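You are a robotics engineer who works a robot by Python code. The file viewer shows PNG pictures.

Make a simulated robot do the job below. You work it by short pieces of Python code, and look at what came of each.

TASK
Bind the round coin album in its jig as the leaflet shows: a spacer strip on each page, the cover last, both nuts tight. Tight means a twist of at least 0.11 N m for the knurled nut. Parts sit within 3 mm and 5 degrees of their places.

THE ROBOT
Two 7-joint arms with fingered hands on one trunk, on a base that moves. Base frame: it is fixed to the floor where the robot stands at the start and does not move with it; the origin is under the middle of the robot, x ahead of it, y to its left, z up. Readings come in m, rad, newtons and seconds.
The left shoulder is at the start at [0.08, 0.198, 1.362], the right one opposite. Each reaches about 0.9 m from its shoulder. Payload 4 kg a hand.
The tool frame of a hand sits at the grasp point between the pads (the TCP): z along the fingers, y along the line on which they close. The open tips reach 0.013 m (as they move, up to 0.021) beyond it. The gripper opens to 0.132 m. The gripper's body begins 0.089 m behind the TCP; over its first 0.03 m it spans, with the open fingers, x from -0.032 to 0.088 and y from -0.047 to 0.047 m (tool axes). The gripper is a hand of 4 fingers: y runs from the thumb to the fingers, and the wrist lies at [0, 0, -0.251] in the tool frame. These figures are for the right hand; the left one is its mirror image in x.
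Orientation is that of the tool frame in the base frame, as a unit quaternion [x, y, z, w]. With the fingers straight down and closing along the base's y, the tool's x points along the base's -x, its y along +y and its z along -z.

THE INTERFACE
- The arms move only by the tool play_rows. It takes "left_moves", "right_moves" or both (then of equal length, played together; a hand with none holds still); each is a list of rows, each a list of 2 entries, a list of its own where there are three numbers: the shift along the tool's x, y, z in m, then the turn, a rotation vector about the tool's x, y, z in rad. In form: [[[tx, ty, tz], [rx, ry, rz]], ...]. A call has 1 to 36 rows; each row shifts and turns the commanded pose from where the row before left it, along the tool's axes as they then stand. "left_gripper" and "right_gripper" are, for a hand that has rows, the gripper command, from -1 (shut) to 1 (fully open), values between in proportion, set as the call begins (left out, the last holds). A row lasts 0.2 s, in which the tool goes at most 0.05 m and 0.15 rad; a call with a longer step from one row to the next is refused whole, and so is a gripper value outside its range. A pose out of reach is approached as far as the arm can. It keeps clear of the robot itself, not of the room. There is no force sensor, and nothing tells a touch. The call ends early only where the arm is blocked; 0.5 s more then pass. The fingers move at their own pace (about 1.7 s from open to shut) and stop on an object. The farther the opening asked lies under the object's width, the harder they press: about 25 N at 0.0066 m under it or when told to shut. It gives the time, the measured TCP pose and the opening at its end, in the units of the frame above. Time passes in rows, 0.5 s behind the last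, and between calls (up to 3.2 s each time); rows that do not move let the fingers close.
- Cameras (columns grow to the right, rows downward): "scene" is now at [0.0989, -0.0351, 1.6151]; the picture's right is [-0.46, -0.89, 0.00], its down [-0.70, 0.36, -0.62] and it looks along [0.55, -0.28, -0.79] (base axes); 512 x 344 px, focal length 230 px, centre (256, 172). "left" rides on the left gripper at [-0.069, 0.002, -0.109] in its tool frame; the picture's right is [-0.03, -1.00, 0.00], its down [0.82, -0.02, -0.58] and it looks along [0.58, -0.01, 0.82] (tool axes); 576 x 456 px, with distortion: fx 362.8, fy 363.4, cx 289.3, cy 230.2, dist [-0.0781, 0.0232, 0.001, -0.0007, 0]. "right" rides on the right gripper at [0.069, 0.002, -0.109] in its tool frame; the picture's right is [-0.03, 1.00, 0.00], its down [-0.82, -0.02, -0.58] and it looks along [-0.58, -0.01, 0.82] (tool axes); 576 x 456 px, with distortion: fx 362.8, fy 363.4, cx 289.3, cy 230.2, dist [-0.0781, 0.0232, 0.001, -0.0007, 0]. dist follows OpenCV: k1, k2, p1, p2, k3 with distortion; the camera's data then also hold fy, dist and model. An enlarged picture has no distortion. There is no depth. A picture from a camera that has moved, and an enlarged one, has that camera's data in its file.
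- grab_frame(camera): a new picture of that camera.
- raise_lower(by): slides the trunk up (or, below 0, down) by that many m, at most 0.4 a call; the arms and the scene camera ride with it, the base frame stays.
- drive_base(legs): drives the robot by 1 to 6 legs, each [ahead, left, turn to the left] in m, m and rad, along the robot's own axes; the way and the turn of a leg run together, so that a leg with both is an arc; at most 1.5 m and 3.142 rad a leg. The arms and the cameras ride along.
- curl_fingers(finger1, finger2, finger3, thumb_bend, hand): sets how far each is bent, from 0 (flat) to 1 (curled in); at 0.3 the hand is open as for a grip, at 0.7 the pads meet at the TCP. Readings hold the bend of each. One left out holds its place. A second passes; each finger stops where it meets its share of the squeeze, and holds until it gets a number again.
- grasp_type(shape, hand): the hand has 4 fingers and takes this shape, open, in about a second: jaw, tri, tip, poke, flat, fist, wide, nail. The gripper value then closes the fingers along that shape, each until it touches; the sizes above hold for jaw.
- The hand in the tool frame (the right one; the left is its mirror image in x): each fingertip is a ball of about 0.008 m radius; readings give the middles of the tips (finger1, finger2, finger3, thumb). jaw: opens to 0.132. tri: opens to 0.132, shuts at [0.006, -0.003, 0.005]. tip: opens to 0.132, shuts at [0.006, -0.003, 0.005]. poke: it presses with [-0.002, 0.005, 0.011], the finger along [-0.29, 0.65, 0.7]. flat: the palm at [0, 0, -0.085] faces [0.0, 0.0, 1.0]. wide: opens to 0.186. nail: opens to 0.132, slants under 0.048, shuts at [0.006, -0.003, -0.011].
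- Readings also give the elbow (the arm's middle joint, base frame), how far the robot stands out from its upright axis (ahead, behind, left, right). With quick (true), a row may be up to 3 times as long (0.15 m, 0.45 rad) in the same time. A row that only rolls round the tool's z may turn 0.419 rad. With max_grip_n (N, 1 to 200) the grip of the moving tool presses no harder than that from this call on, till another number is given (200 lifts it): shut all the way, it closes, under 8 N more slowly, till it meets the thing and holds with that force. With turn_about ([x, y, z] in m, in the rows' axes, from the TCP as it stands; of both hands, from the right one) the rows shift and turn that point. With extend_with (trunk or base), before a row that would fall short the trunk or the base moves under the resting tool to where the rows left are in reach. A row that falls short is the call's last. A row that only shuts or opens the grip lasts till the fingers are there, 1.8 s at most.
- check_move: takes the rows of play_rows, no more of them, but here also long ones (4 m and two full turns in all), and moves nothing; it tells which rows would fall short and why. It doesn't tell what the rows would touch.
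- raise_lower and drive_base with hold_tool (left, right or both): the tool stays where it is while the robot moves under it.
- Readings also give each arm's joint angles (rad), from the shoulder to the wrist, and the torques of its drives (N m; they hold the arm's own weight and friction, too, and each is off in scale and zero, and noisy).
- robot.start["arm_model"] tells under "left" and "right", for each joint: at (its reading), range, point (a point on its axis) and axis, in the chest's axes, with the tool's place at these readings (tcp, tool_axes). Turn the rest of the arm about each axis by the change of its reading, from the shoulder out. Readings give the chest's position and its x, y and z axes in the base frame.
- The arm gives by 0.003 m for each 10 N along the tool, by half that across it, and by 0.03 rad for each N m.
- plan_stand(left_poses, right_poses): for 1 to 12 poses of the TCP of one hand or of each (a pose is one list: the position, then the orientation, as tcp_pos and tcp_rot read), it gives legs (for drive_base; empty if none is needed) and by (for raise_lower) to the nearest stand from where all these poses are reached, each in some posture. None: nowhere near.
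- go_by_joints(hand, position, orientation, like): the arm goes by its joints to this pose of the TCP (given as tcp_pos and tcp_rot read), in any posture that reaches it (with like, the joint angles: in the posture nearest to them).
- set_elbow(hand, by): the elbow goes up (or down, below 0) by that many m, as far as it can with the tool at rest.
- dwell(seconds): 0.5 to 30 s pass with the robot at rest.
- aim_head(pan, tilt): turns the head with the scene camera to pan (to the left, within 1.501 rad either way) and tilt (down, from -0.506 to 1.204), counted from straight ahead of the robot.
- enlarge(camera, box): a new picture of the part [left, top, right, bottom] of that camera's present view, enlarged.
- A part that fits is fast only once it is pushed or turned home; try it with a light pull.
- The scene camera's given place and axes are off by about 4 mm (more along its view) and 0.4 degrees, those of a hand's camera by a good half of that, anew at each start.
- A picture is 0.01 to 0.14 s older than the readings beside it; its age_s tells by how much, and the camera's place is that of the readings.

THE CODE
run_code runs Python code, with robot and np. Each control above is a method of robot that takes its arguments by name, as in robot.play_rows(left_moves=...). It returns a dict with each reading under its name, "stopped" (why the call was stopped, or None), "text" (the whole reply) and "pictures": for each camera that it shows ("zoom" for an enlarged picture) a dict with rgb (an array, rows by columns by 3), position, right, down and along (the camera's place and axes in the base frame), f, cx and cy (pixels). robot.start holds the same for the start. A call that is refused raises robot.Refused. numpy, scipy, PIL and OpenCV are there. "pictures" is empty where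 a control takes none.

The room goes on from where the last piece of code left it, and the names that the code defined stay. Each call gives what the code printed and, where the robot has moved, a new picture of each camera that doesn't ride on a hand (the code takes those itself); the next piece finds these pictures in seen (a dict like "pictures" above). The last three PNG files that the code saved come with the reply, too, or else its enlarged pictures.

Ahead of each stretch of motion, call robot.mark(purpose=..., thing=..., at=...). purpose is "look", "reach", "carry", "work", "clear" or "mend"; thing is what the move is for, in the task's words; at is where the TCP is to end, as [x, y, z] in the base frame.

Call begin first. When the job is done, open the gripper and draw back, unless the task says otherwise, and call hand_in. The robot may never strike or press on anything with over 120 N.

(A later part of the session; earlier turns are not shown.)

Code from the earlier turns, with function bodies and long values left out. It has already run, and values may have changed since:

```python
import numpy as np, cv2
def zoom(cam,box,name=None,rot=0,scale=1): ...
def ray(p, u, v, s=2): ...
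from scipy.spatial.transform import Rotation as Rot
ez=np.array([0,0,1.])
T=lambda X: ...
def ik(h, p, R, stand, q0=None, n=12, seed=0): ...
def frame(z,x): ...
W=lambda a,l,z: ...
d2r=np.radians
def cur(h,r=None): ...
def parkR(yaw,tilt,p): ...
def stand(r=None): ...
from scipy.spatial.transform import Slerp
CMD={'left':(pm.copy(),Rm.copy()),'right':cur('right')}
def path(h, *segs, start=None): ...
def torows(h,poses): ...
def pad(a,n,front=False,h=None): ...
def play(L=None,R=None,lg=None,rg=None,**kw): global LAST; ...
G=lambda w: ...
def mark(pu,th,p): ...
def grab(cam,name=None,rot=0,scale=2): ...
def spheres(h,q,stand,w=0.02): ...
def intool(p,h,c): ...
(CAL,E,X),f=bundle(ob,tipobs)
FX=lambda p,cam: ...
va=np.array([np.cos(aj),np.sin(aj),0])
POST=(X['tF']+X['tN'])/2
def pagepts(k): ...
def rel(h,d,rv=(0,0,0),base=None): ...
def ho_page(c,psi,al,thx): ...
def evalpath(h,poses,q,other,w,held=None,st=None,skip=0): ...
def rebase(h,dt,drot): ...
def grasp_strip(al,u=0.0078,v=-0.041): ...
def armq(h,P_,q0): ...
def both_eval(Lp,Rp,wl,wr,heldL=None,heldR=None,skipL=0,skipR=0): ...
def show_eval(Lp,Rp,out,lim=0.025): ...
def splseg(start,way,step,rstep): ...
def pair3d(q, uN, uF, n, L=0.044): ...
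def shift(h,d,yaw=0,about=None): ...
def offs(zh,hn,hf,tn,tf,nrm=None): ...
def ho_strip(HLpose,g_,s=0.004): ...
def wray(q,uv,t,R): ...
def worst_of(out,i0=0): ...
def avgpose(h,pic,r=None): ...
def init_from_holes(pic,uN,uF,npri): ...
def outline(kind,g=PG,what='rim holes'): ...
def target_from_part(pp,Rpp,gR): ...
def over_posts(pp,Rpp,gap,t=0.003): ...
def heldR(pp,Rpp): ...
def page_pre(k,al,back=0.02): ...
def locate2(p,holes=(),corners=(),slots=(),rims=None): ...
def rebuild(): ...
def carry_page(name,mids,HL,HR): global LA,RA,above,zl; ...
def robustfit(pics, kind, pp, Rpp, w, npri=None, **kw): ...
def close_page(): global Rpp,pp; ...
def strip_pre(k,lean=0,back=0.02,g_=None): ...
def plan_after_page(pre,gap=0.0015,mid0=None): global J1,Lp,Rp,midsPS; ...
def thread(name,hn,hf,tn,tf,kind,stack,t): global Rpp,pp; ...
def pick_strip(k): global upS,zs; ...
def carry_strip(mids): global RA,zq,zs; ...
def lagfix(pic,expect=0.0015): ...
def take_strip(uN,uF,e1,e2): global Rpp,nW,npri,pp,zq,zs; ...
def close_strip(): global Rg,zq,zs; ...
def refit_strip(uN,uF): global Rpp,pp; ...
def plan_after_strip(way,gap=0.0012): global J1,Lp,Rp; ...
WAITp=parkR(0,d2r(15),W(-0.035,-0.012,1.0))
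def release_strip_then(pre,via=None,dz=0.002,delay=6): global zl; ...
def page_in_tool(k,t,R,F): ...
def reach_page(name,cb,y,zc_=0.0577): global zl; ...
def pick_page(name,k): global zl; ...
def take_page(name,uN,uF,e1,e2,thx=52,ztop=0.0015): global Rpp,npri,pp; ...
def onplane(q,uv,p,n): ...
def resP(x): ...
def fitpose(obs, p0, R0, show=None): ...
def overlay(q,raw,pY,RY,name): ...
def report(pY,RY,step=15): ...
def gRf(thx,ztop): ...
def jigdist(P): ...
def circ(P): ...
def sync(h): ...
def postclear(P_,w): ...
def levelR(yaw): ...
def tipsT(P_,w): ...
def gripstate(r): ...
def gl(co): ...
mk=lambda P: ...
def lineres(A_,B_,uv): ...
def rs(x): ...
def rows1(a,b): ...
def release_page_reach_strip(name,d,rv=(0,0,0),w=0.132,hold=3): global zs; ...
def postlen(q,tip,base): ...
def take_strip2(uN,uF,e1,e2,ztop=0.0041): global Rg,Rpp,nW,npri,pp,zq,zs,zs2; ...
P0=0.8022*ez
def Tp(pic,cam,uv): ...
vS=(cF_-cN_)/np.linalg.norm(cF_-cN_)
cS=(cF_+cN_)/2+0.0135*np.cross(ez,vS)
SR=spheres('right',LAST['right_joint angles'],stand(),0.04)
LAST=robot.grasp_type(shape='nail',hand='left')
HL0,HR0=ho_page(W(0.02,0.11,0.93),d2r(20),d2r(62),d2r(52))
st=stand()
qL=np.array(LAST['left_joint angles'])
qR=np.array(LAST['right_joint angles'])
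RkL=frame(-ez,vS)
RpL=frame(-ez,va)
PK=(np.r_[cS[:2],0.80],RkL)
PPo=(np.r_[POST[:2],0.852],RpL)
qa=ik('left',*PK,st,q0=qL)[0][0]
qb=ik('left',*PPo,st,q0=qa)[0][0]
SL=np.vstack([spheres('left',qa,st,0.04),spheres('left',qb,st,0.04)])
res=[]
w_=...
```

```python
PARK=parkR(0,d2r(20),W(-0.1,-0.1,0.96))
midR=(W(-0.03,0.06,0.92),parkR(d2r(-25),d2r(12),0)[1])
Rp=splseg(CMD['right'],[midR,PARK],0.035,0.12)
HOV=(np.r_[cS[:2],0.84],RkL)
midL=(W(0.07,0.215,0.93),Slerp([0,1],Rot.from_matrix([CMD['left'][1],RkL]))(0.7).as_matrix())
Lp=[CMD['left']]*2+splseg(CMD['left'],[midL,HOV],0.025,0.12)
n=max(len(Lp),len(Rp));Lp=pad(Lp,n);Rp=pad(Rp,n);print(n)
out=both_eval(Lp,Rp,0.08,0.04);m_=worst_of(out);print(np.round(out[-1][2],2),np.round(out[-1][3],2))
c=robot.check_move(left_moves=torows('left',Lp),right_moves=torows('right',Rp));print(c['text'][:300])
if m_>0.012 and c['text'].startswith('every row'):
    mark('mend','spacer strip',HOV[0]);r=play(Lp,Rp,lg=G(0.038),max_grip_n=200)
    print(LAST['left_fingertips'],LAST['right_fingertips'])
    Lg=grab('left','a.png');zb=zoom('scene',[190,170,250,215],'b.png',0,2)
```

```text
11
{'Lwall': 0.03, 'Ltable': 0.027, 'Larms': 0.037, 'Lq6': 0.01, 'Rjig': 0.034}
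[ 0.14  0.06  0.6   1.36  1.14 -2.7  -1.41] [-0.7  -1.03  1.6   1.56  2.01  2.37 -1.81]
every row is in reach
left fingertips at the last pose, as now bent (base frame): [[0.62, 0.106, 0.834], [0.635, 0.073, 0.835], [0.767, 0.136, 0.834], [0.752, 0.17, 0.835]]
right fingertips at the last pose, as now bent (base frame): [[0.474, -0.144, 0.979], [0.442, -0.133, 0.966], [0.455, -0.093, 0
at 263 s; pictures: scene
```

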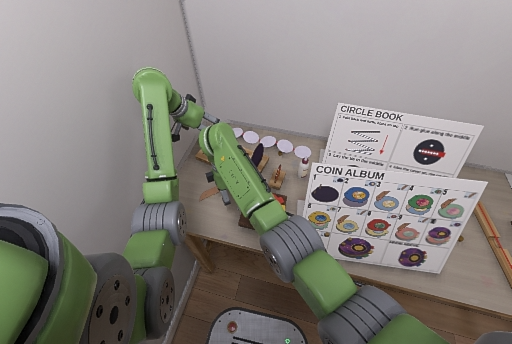

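```python
midL=(W(0.07,0.215,0.92),Slerp([0,1],Rot.from_matrix([CMD['left'][1],RkL]))(0.55).as_matrix())
Rp=splseg(CMD['right'],[midR,PARK],0.035,0.12)
Lp=[CMD['left']]*2+splseg(CMD['left'],[midL,HOV],0.025,0.12)
n=max(len(Lp),len(Rp));Lp=pad(Lp,n);Rp=pad(Rp,n);print(n)
out=both_eval(Lp,Rp,0.08,0.04);m_=worst_of(out);print(np.round(out[-1][2],2),np.round(out[-1][3],2))
c=robot.check_move(left_moves=torows('left',Lp),right_moves=torows('right',Rp));print(c['text'][:30])
if m_>0.012 and c['text'].startswith('every row'):
    mark('mend','spacer strip',HOV[0]);r=play(Lp,Rp,lg=G(0.038),max_grip_n=200)
    print(LAST['left_fingertips'],LAST['right_fingertips'])
    Lg=grab('left','a.png');zb=zoom('scene',[190,170,250,215],'b.png',0,2)
```

```text
11
{'Lwall': 0.03, 'Ltable': 0.027, 'Larms': 0.037, 'Lq6': 0.027, 'Rjig': 0.034}
[ 0.14  0.03  0.64  1.32  1.12 -2.67 -1.43] [-0.7  -1.03  1.6   1.56  2.01  2.37 -1.81]
every row is in reach
left fin
left T [0.0346 0.1996 0.8396] err mm [ 0.7 -3.8 -0.4] deg [ 0.03  0.26 -0.01] w 0.0379 q [0.136, -0.002, 0.756, 1.239, 1.108, -2.653, -1.443]
right T [-0.0977 -0.1005  0.9626] err mm [ 2.  -1.2  2.6] deg [-0.02  0.28  0.17] w 0.0355 q [-0.693, -0.948, 1.552, 1.593, 1.913, 2.496, -1.932]
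t 265.6 chest [0.1325, 0.0155, 1.2647]
[[-0.0181, 0.027, -0.0114], [0.0183, 0.0274, -0.0119], [0.0175, -0.0258, -0.0113], [-0.0189, -0.0274, -0.0109]] [[0.0177, 0.026, -0.0107], [-0.0187, 0.027, -0.011], [-0.0175, -0.0252, -0.0108], [0.0191, -0.0273, -0.0108]]
at 266 s; pictures: scene, a.png, b.png
```

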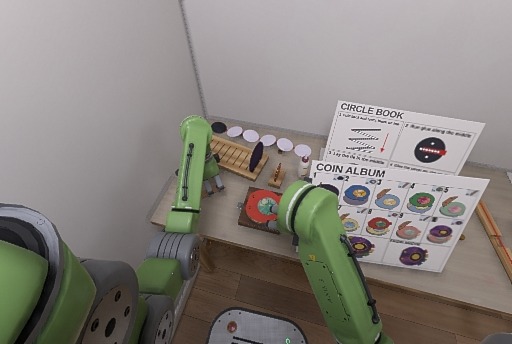

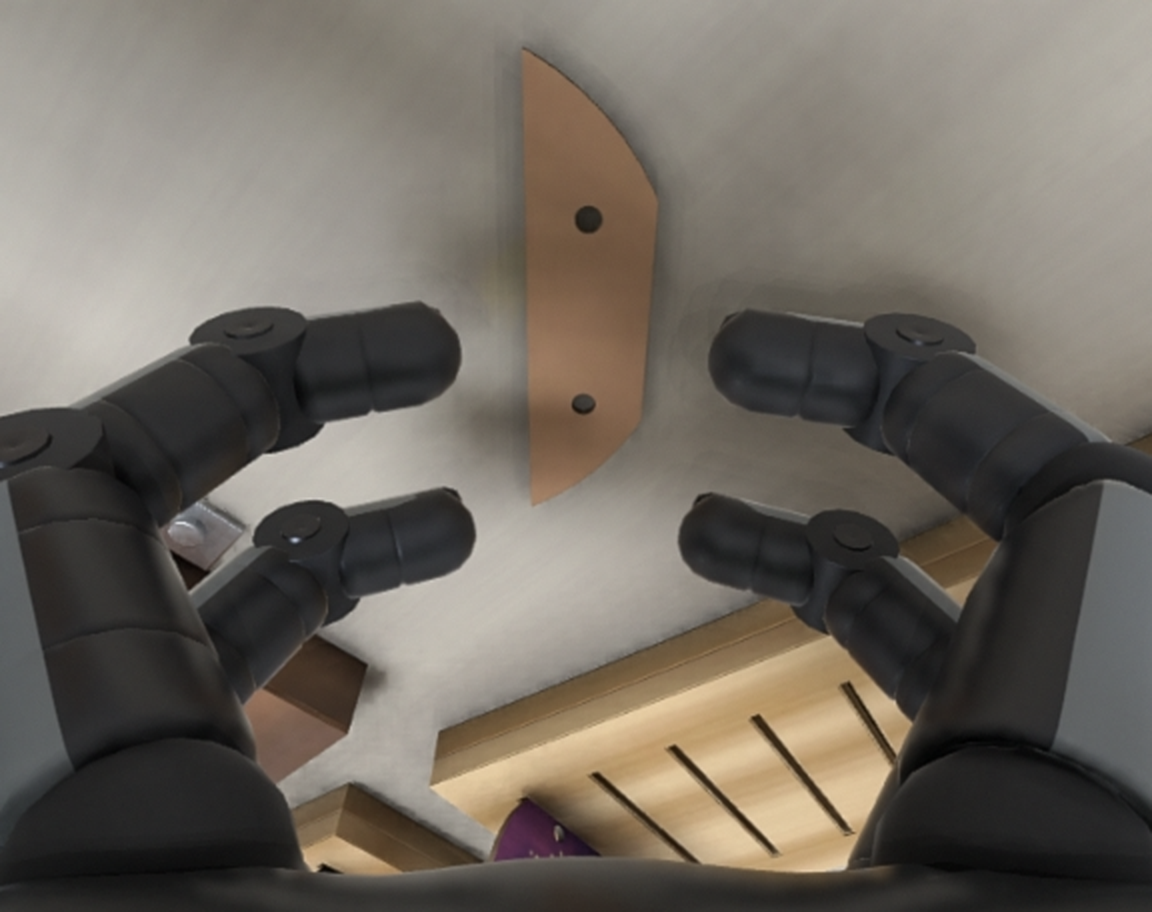

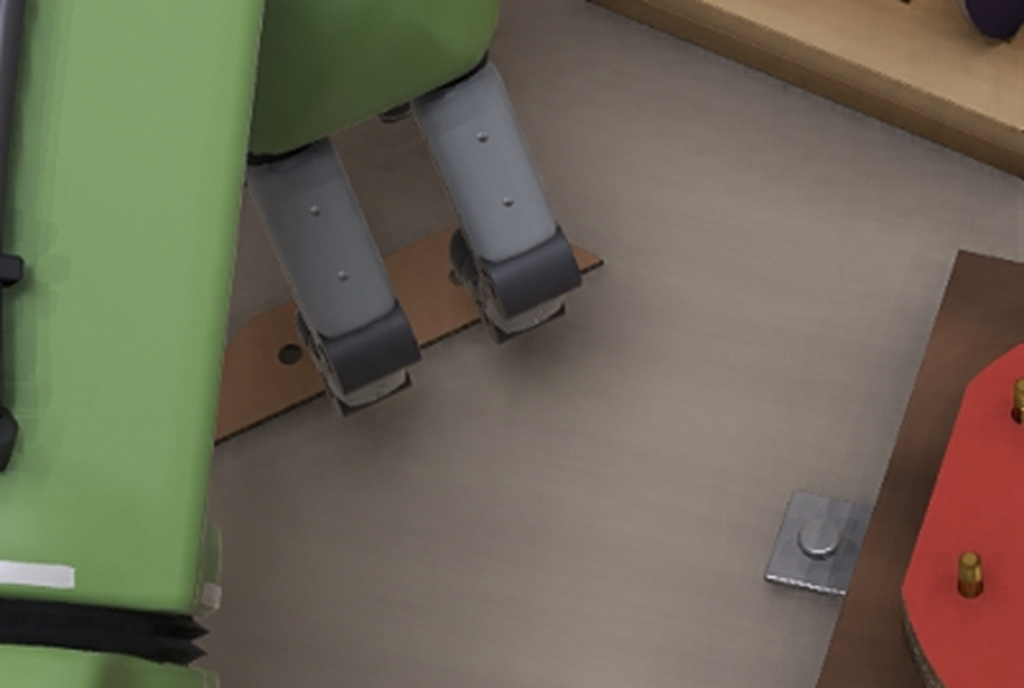

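```python
q=intool(Lg,'left',CAL['left']);RR=cur('left')[1];upT=RR.T@ez
hN,hF=pair3d(q,(588,219),(583,404),upT);print(hN,hF)
pts=[onplane(q,u,hN,upT) for u in [(524,47),(532,505),(658,200),(642,418)]];print(np.round(pts,4))
print([T(onplane(FX(Lg,'left'),u,P0,ez)) for u in [(588,219),(583,404)]])
# ball centres and nail corners
for u,f in zip([(408,353),(432,532),(762,362),(722,538)],[0,1,3,2]):
    print(np.round(onplane(q,u,np.array([0,0,-0.0113]),ez),4))
zl=zoom('left',[190,120,400,300],'a.png',0,2)
```

```text
[-0.0251 -0.0009  0.0381] [ 0.0189 -0.0011  0.038 ]
[[-0.0565  0.0118  0.0382]
 [ 0.0499  0.0114  0.038 ]
 [-0.0294 -0.015   0.0381]
 [ 0.0224 -0.0155  0.038 ]]
[array([0.018 , 0.2166, 0.8022]), array([0.049 , 0.1851, 0.8022])]
[-0.0187  0.0269 -0.0113]
[ 0.0172  0.0265 -0.0113]
[-0.0186 -0.0275 -0.0113]
[ 0.0173 -0.0263 -0.0113]
at 266 s; pictures: a.png
```

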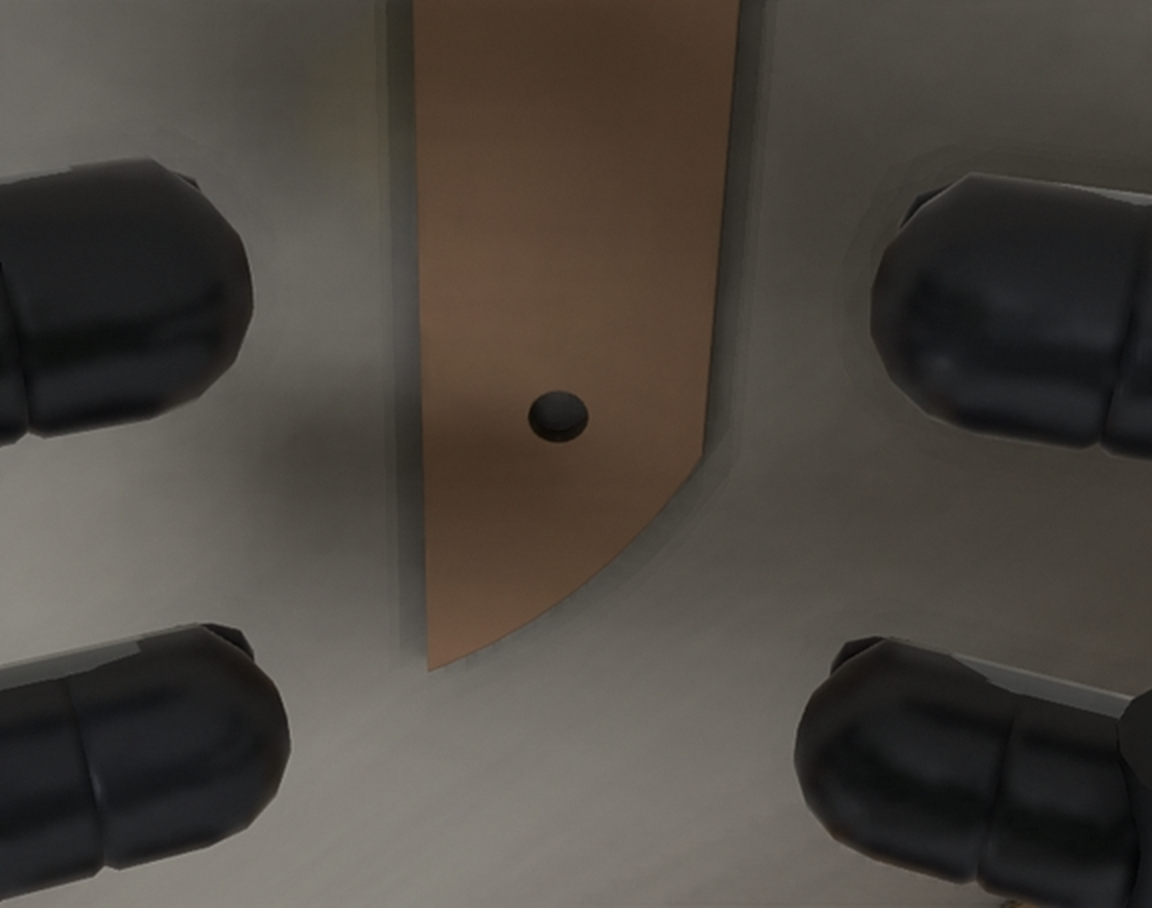

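```python
q=intool(zl,'left',CAL['left'])
def tri2(o1,d1,o2,d2):
    A=np.stack([d1,-d2],1);s=np.linalg.lstsq(A,o2-o1,rcond=None)[0];a,b=o1+d1*s[0],o2+d2*s[1];return (a+b)/2,np.linalg.norm(a-b)
for un,uf in [((195,181),(243,630)),((914,196),(846,643)),((150,158),(203,625)),((971,174),(884,638))]:
    o1,d1=ray(q,*un);o2,d2=ray(q,*uf);print(tri2(o1+[0.018,0,0],d1,o2-[0.018,0,0],d2))
zl2=zoom('left',[195,230,250,280],'a.png',0,2)
zl3=zoom('left',[190,140,245,190],'b.png',0,2)
Rg=grab('right','c.png')
```

```text
(array([-0.0041,  0.023 , -0.003 ]), np.float64(0.0004982505414549419))
(array([-0.0045, -0.0226, -0.0035]), np.float64(1.7715926920287696e-05))
(array([-0.0069,  0.0251, -0.0061]), np.float64(0.00023976084773886632))
(array([-0.0075, -0.0248, -0.0067]), np.float64(0.0005450338342088156))
at 266 s; pictures: a.png, b.png, c.png
```

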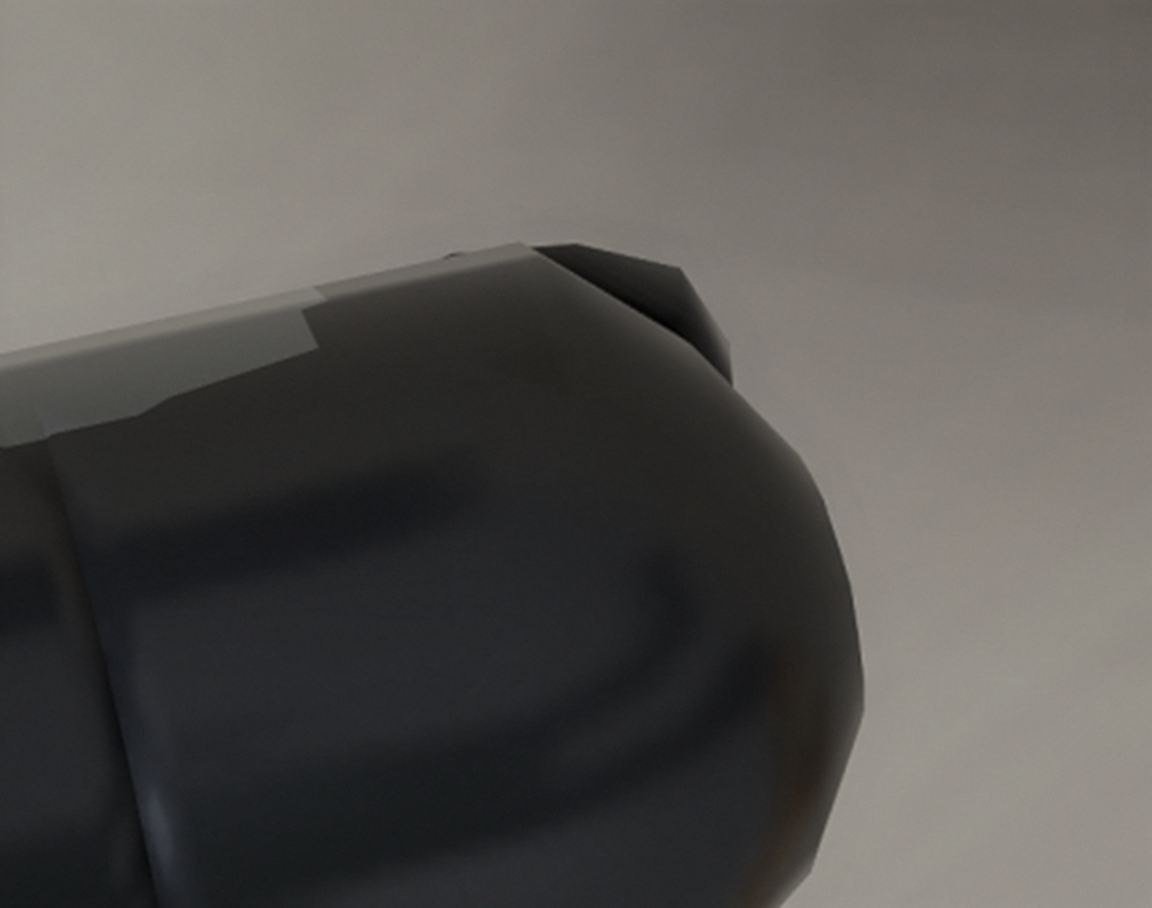

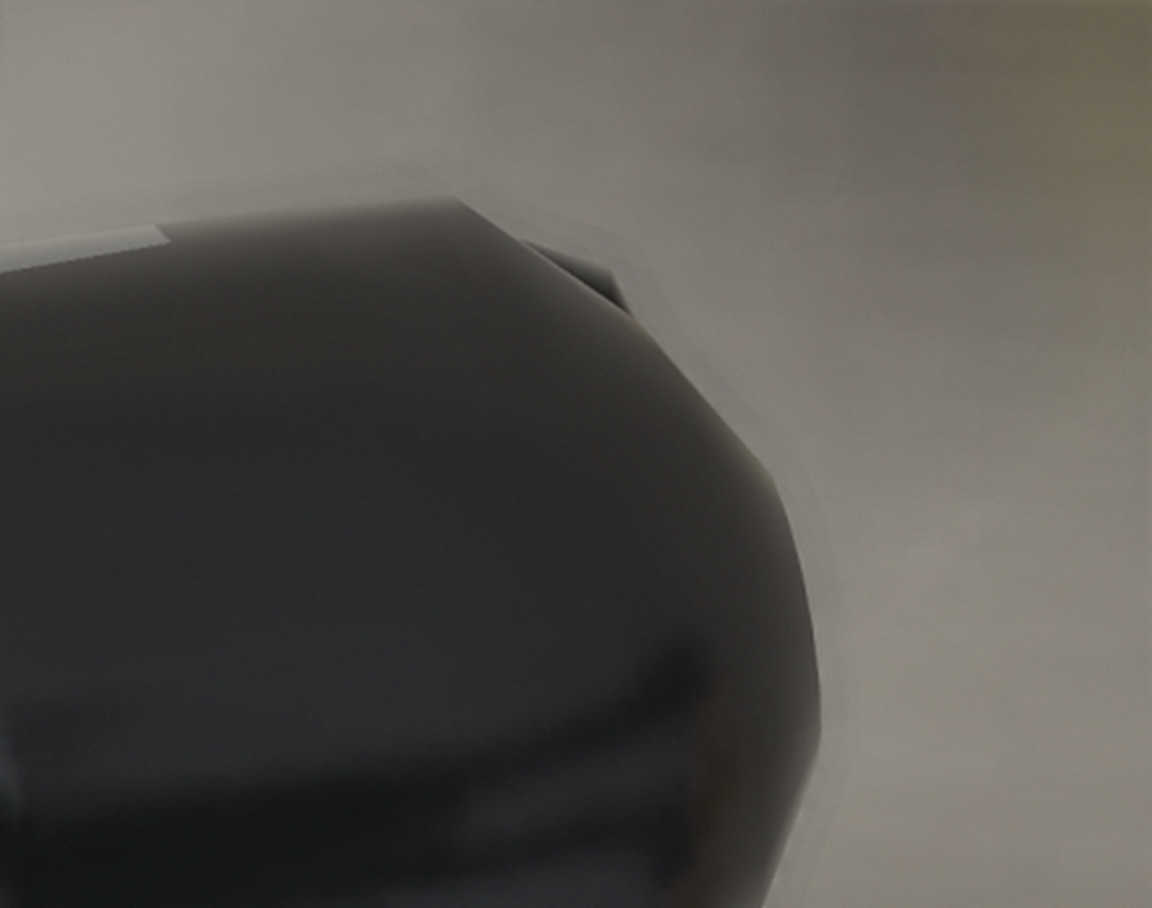

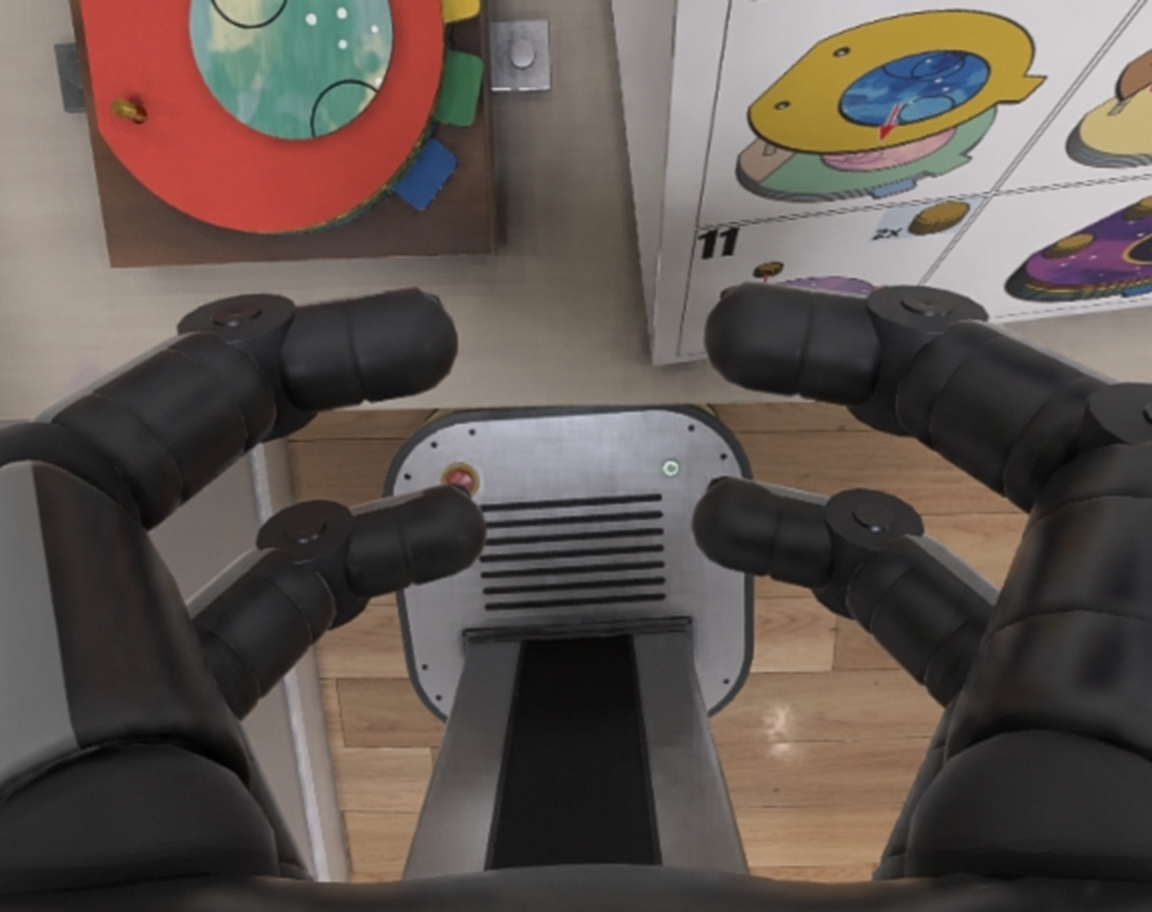

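```python
D1=rel('left',[-0.003,-0.0017,0.028],[0,0,-0.005]);D2=rel('left',[0,0,0.0158],base=D1)
Lp=path('left',([D1],0.014,0.1),([D2],0.005,0.1))
mark('mend','spacer strip',D2[0]);r=play(Lp)
print(LAST['left_fingertips'],LAST['left_joint torques'])
L1=grab('left','a.png')
q=intool(L1,'left',CAL['left'])
assert not r['stopped']
r=play([CMD['left']],lg=-1,max_grip_n=5);print(LAST['left_fingertips'])
L2=grab('left','b.png')
if 0.018<LAST['left_grip_width']<0.034:
    r=play([shift('left',[0,0,0.008*k]) for k in (1,2)]);print(LAST['left_fingertips'])
L3=grab('left','c.png')
```

```text
left T [0.0335 0.2025 0.797 ] err mm [ 0.3 -4.1  0.8] deg [-0.12 -0.19  0.11] w 0.0381 q [0.147, 0.042, 0.581, 1.286, 0.949, -2.452, -1.604]
t 267.3 chest [0.1322, 0.0164, 1.2656]
[[-0.0181, 0.027, -0.0114], [0.0183, 0.0274, -0.0119], [0.0183, -0.0268, -0.0111], [-0.0189, -0.0274, -0.0109]] [0.07, 8.74, 7.38, 5.88, -0.29, -0.1, 0.24]
left T [0.0337 0.2028 0.7965] err mm [ 0.6 -3.9  0.3] deg [ 0.04 -0.16  0.11] w 0.0274 q [0.147, 0.042, 0.579, 1.288, 0.946, -2.449, -1.607]
t 268.0 chest [0.1324, 0.0164, 1.2654]
[[-0.0177, 0.0203, -0.0107], [0.0186, 0.0186, -0.0105], [0.0177, -0.019, -0.0117], [-0.0185, -0.0209, -0.0109]]
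left T [0.0325 0.204  0.8106] err mm [-0.2 -2.3 -1.6] deg [ 0.04 -0.16  0.11] w 0.0127 q [0.147, 0.019, 0.639, 1.267, 0.972, -2.484, -1.581]
t 269.1 chest [0.1317, 0.0167, 1.27]
[[-0.0179, 0.0125, -0.0113], [0.0176, 0.0135, -0.0111], [0.0184, -0.0133, -0.0115], [-0.0186, -0.0147, -0.011]]
at 269 s; pictures: scene, a.png, b.png, c.png
```

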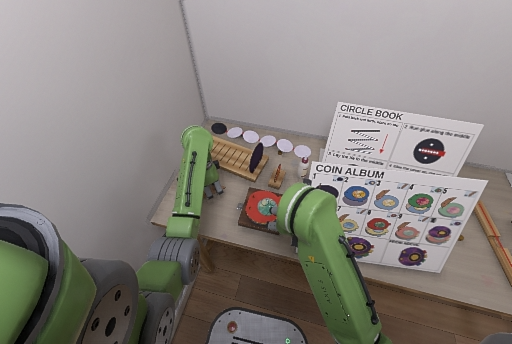

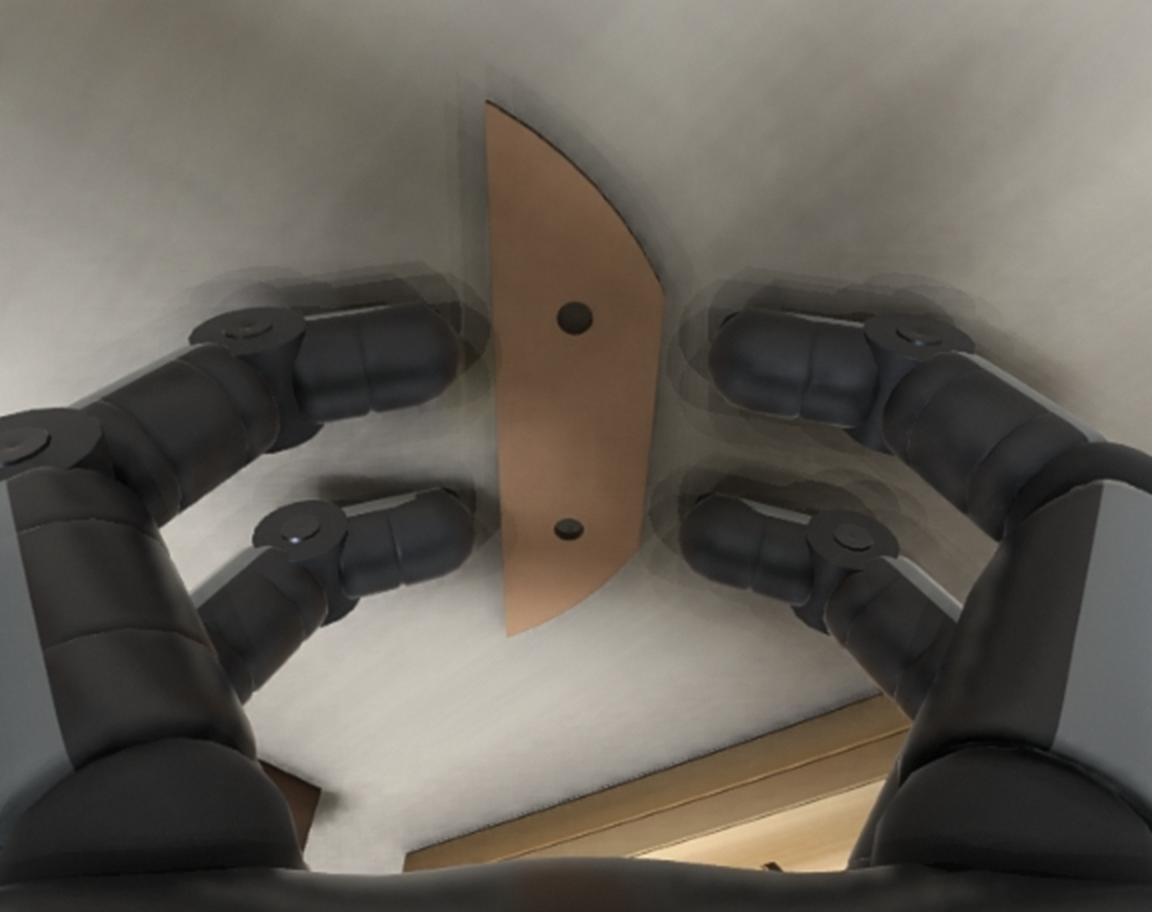

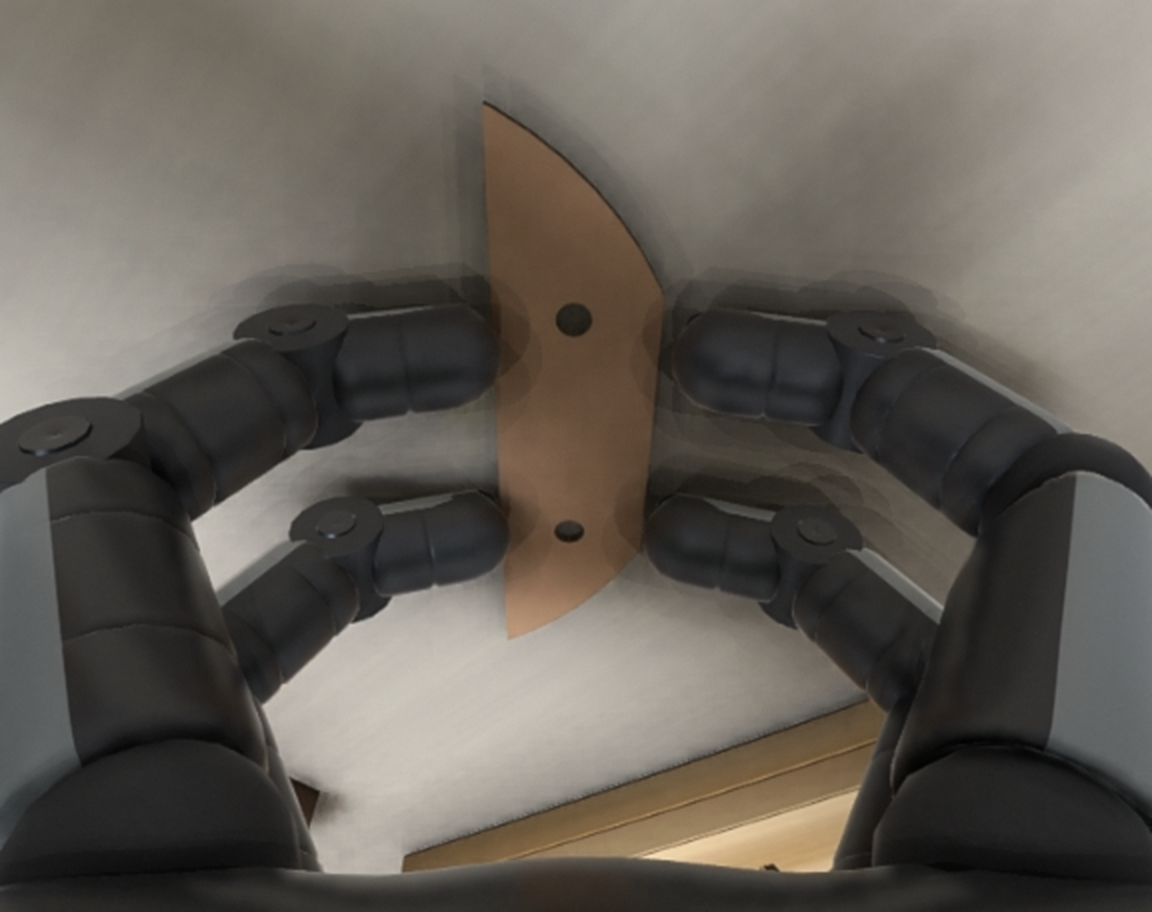

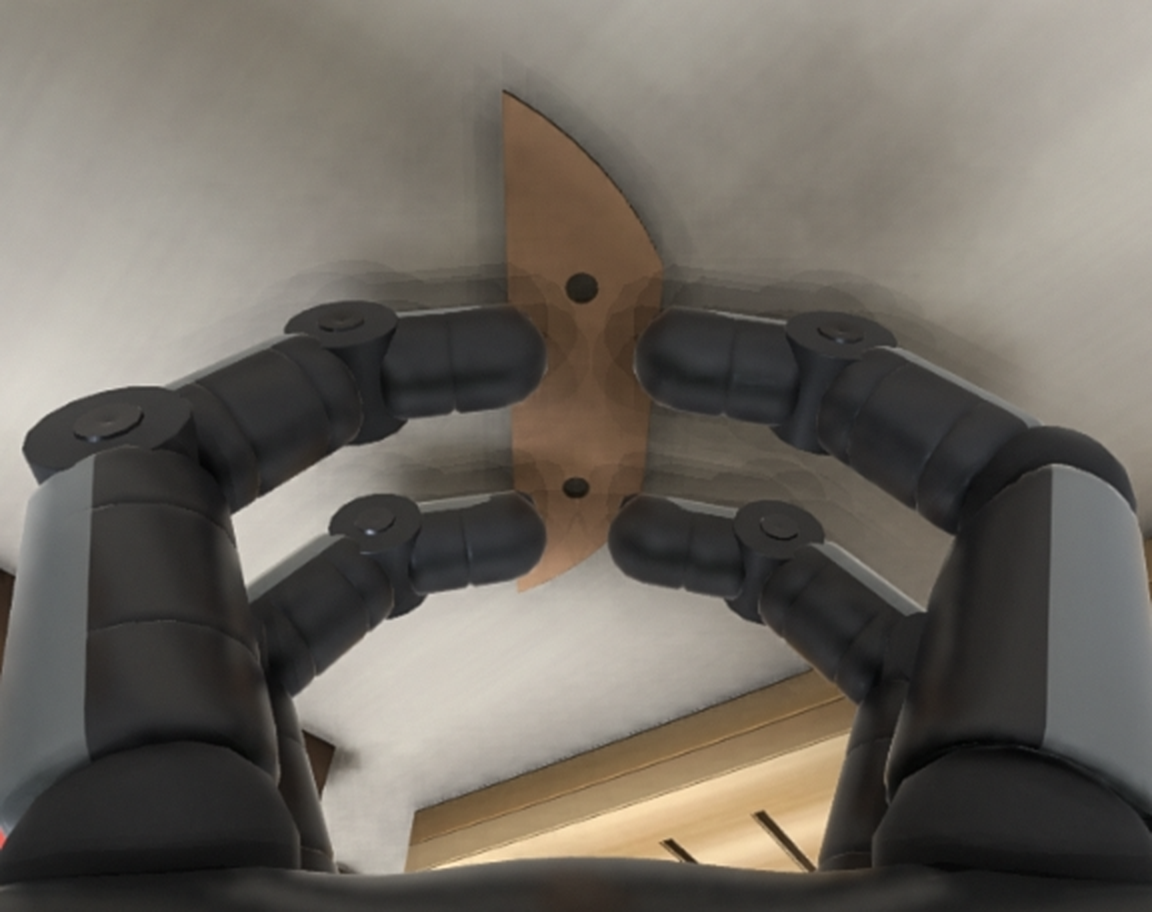

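```python
RR=cur('left')[1];upT=RR.T@ez
for P_,a,b in ((L1,(574,318),(568,529)),(L2,(573,320),(569,531)),(L3,(581,288),(575,488))):
    print(pair3d(intool(P_,'left',CAL['left']),a,b,upT))
L4=grab('left','a.png')
```

```text
(array([-0.0216,  0.0016, -0.0036]), array([ 0.0224,  0.0018, -0.0036]))
(array([-0.0214,  0.0018, -0.004 ]), array([ 0.0226,  0.0016, -0.0039]))
(array([-0.0213,  0.0005,  0.01  ]), array([0.0227, 0.0005, 0.01  ]))
at 269 s; pictures: a.png
```

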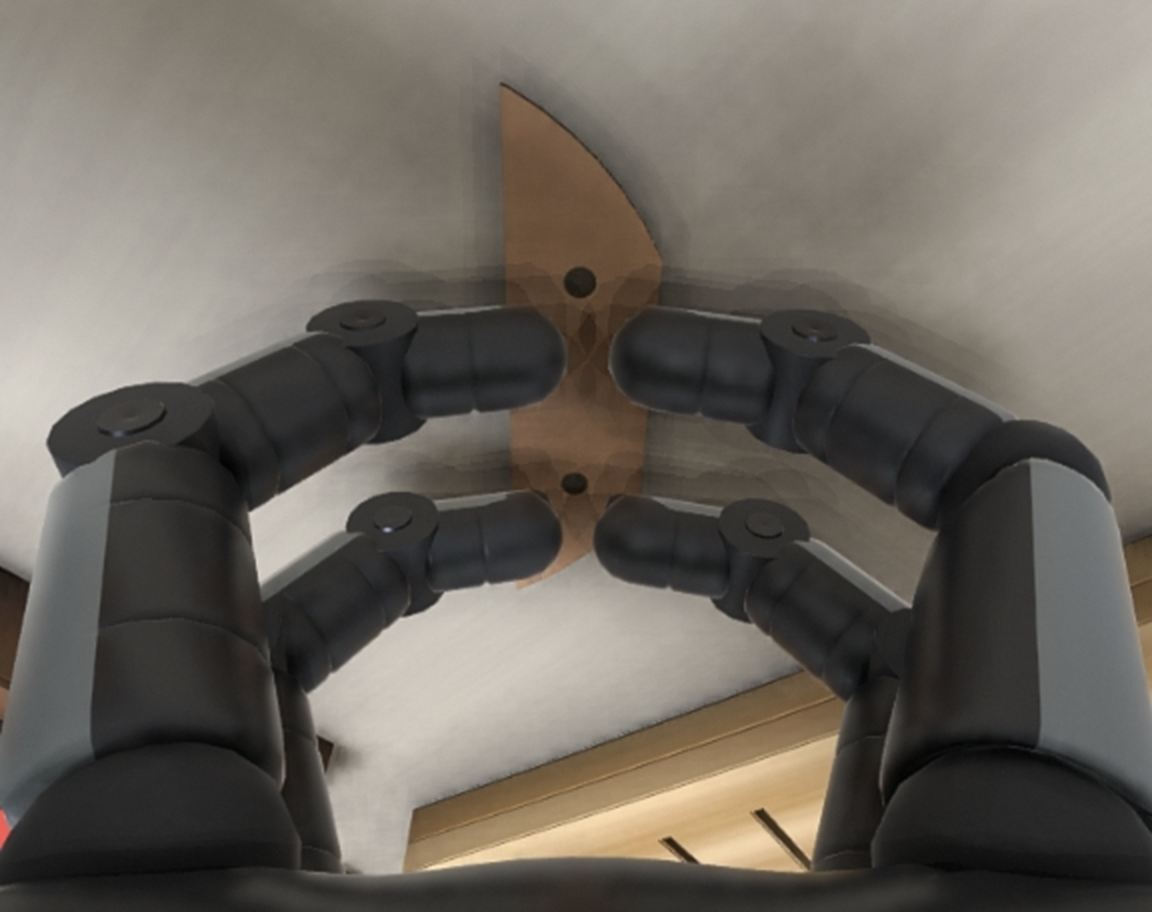

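```python
D3=rel('left',[0.0005,0.001,0.0015],base=D2)
Lp=[CMD['left']]*2+path('left',([D3],0.0065,0.1))
mark('mend','spacer strip',D3[0]);r=play(Lp,lg=G(0.034),max_grip_n=200)
print(LAST['left_fingertips'],LAST['left_joint torques'])
L1=grab('left','a.png')
assert not r['stopped'] and LAST['left_grip_width']>0.03
r=play([CMD['left']]*7,lg=-1,max_grip_n=5);print(LAST['left_fingertips'],LAST['left_joint torques'])
L2=grab('left','b.png')
```

```text
left T [0.0339 0.2019 0.7959] err mm [ 1.2 -3.9  1.2] deg [-0.06 -0.1   0.11] w 0.0332 q [0.145, 0.033, 0.59, 1.269, 0.923, -2.417, -1.628]
t 271.2 chest [0.1316, 0.0166, 1.2701]
[[-0.0187, 0.0249, -0.0106], [0.0183, 0.0253, -0.0111], [0.0183, -0.0249, -0.0112], [-0.0198, -0.0252, -0.0104]] [0.06, 8.15, 7.63, 5.79, -0.54, -0.26, 0.1]
left T [0.0336 0.2023 0.7957] err mm [ 1.  -3.4  1. ] deg [-0.18 -0.29  0.11] w 0.0222 q [0.147, 0.031, 0.59, 1.271, 0.922, -2.414, -1.63]
t 272.9 chest [0.1314, 0.0167, 1.27]
[[-0.0181, 0.0186, -0.0102], [0.0178, 0.0189, -0.0103], [0.0172, -0.0194, -0.0101], [-0.0197, -0.019, -0.0116]] [-0.03, 8.48, 7.78, 5.54, -0.05, -0.1, 0.24]
at 273 s; pictures: scene, a.png, b.png
```

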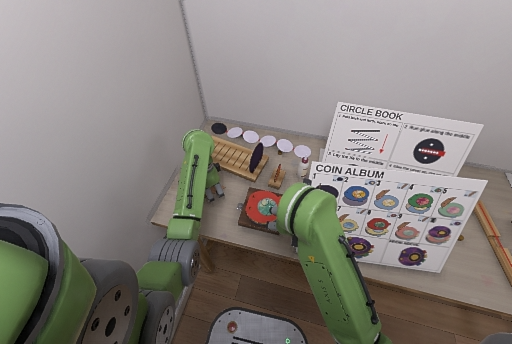

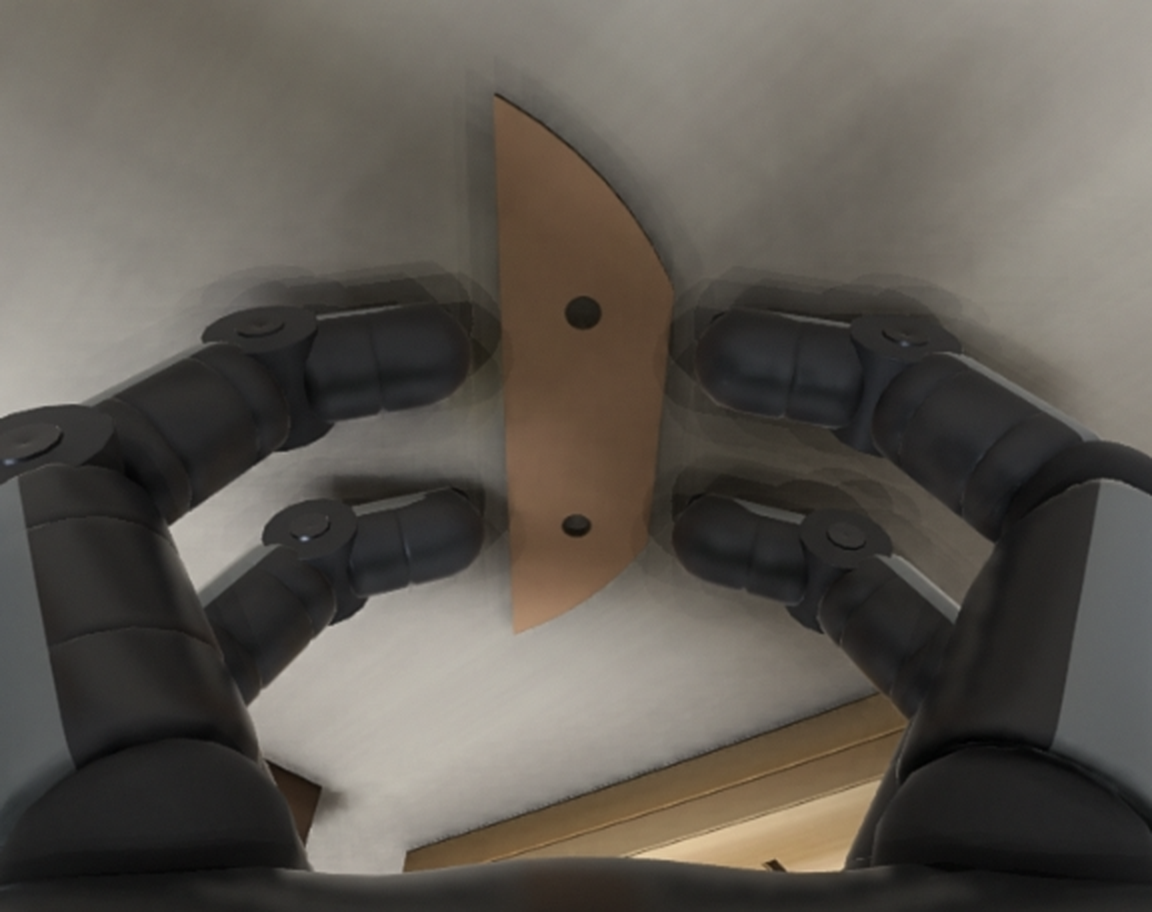

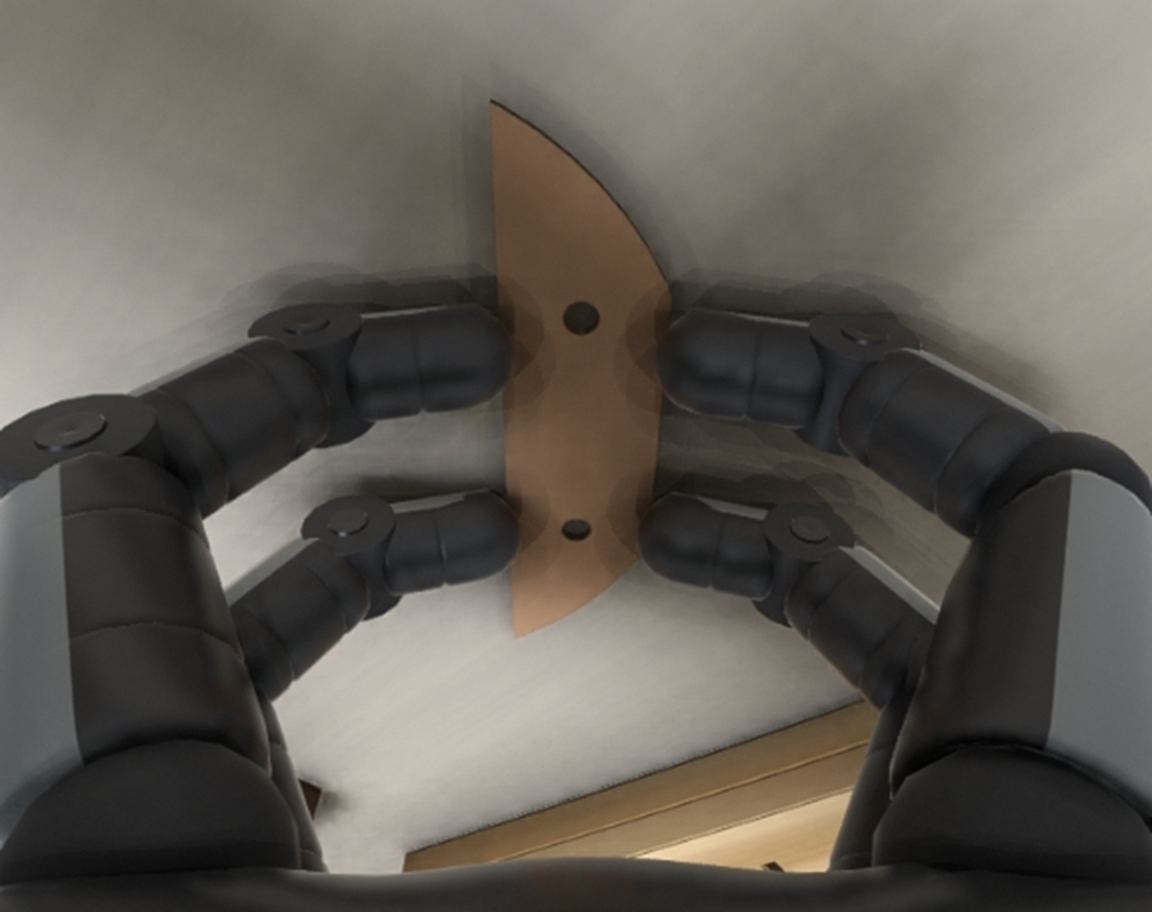

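```python
L2b=zoom('left',[215,120,365,300],'a.png',0,2)
print(pair3d(intool(L2,'left',CAL['left']),(581,318),(576,530),upT))
mark('mend','spacer strip',CMD['left'][0]+0.024*ez)
r=play([shift('left',[0,0,0.008*k]) for k in (1,2,3)]);print(LAST['left_fingertips'])
L3=grab('left','b.png');zb=zoom('scene',[190,170,250,215],'c.png',0,2)
```

```text
(array([-0.0219,  0.0005, -0.0042]), array([ 0.0221,  0.0003, -0.0042]))
left T [0.0339 0.2023 0.8198] err mm [ 1.3 -3.5  1.1] deg [-0.12 -0.19  0.11] w 0.0217 q [0.145, 0.007, 0.675, 1.258, 0.997, -2.515, -1.555]
t 274.2 chest [0.1319, 0.0167, 1.27]
[[-0.0181, 0.0186, -0.0102], [0.0178, 0.0189, -0.0103], [0.0172, -0.0194, -0.0101], [-0.0187, -0.018, -0.0113]]
at 274 s; pictures: scene, a.png, b.png, c.png
```

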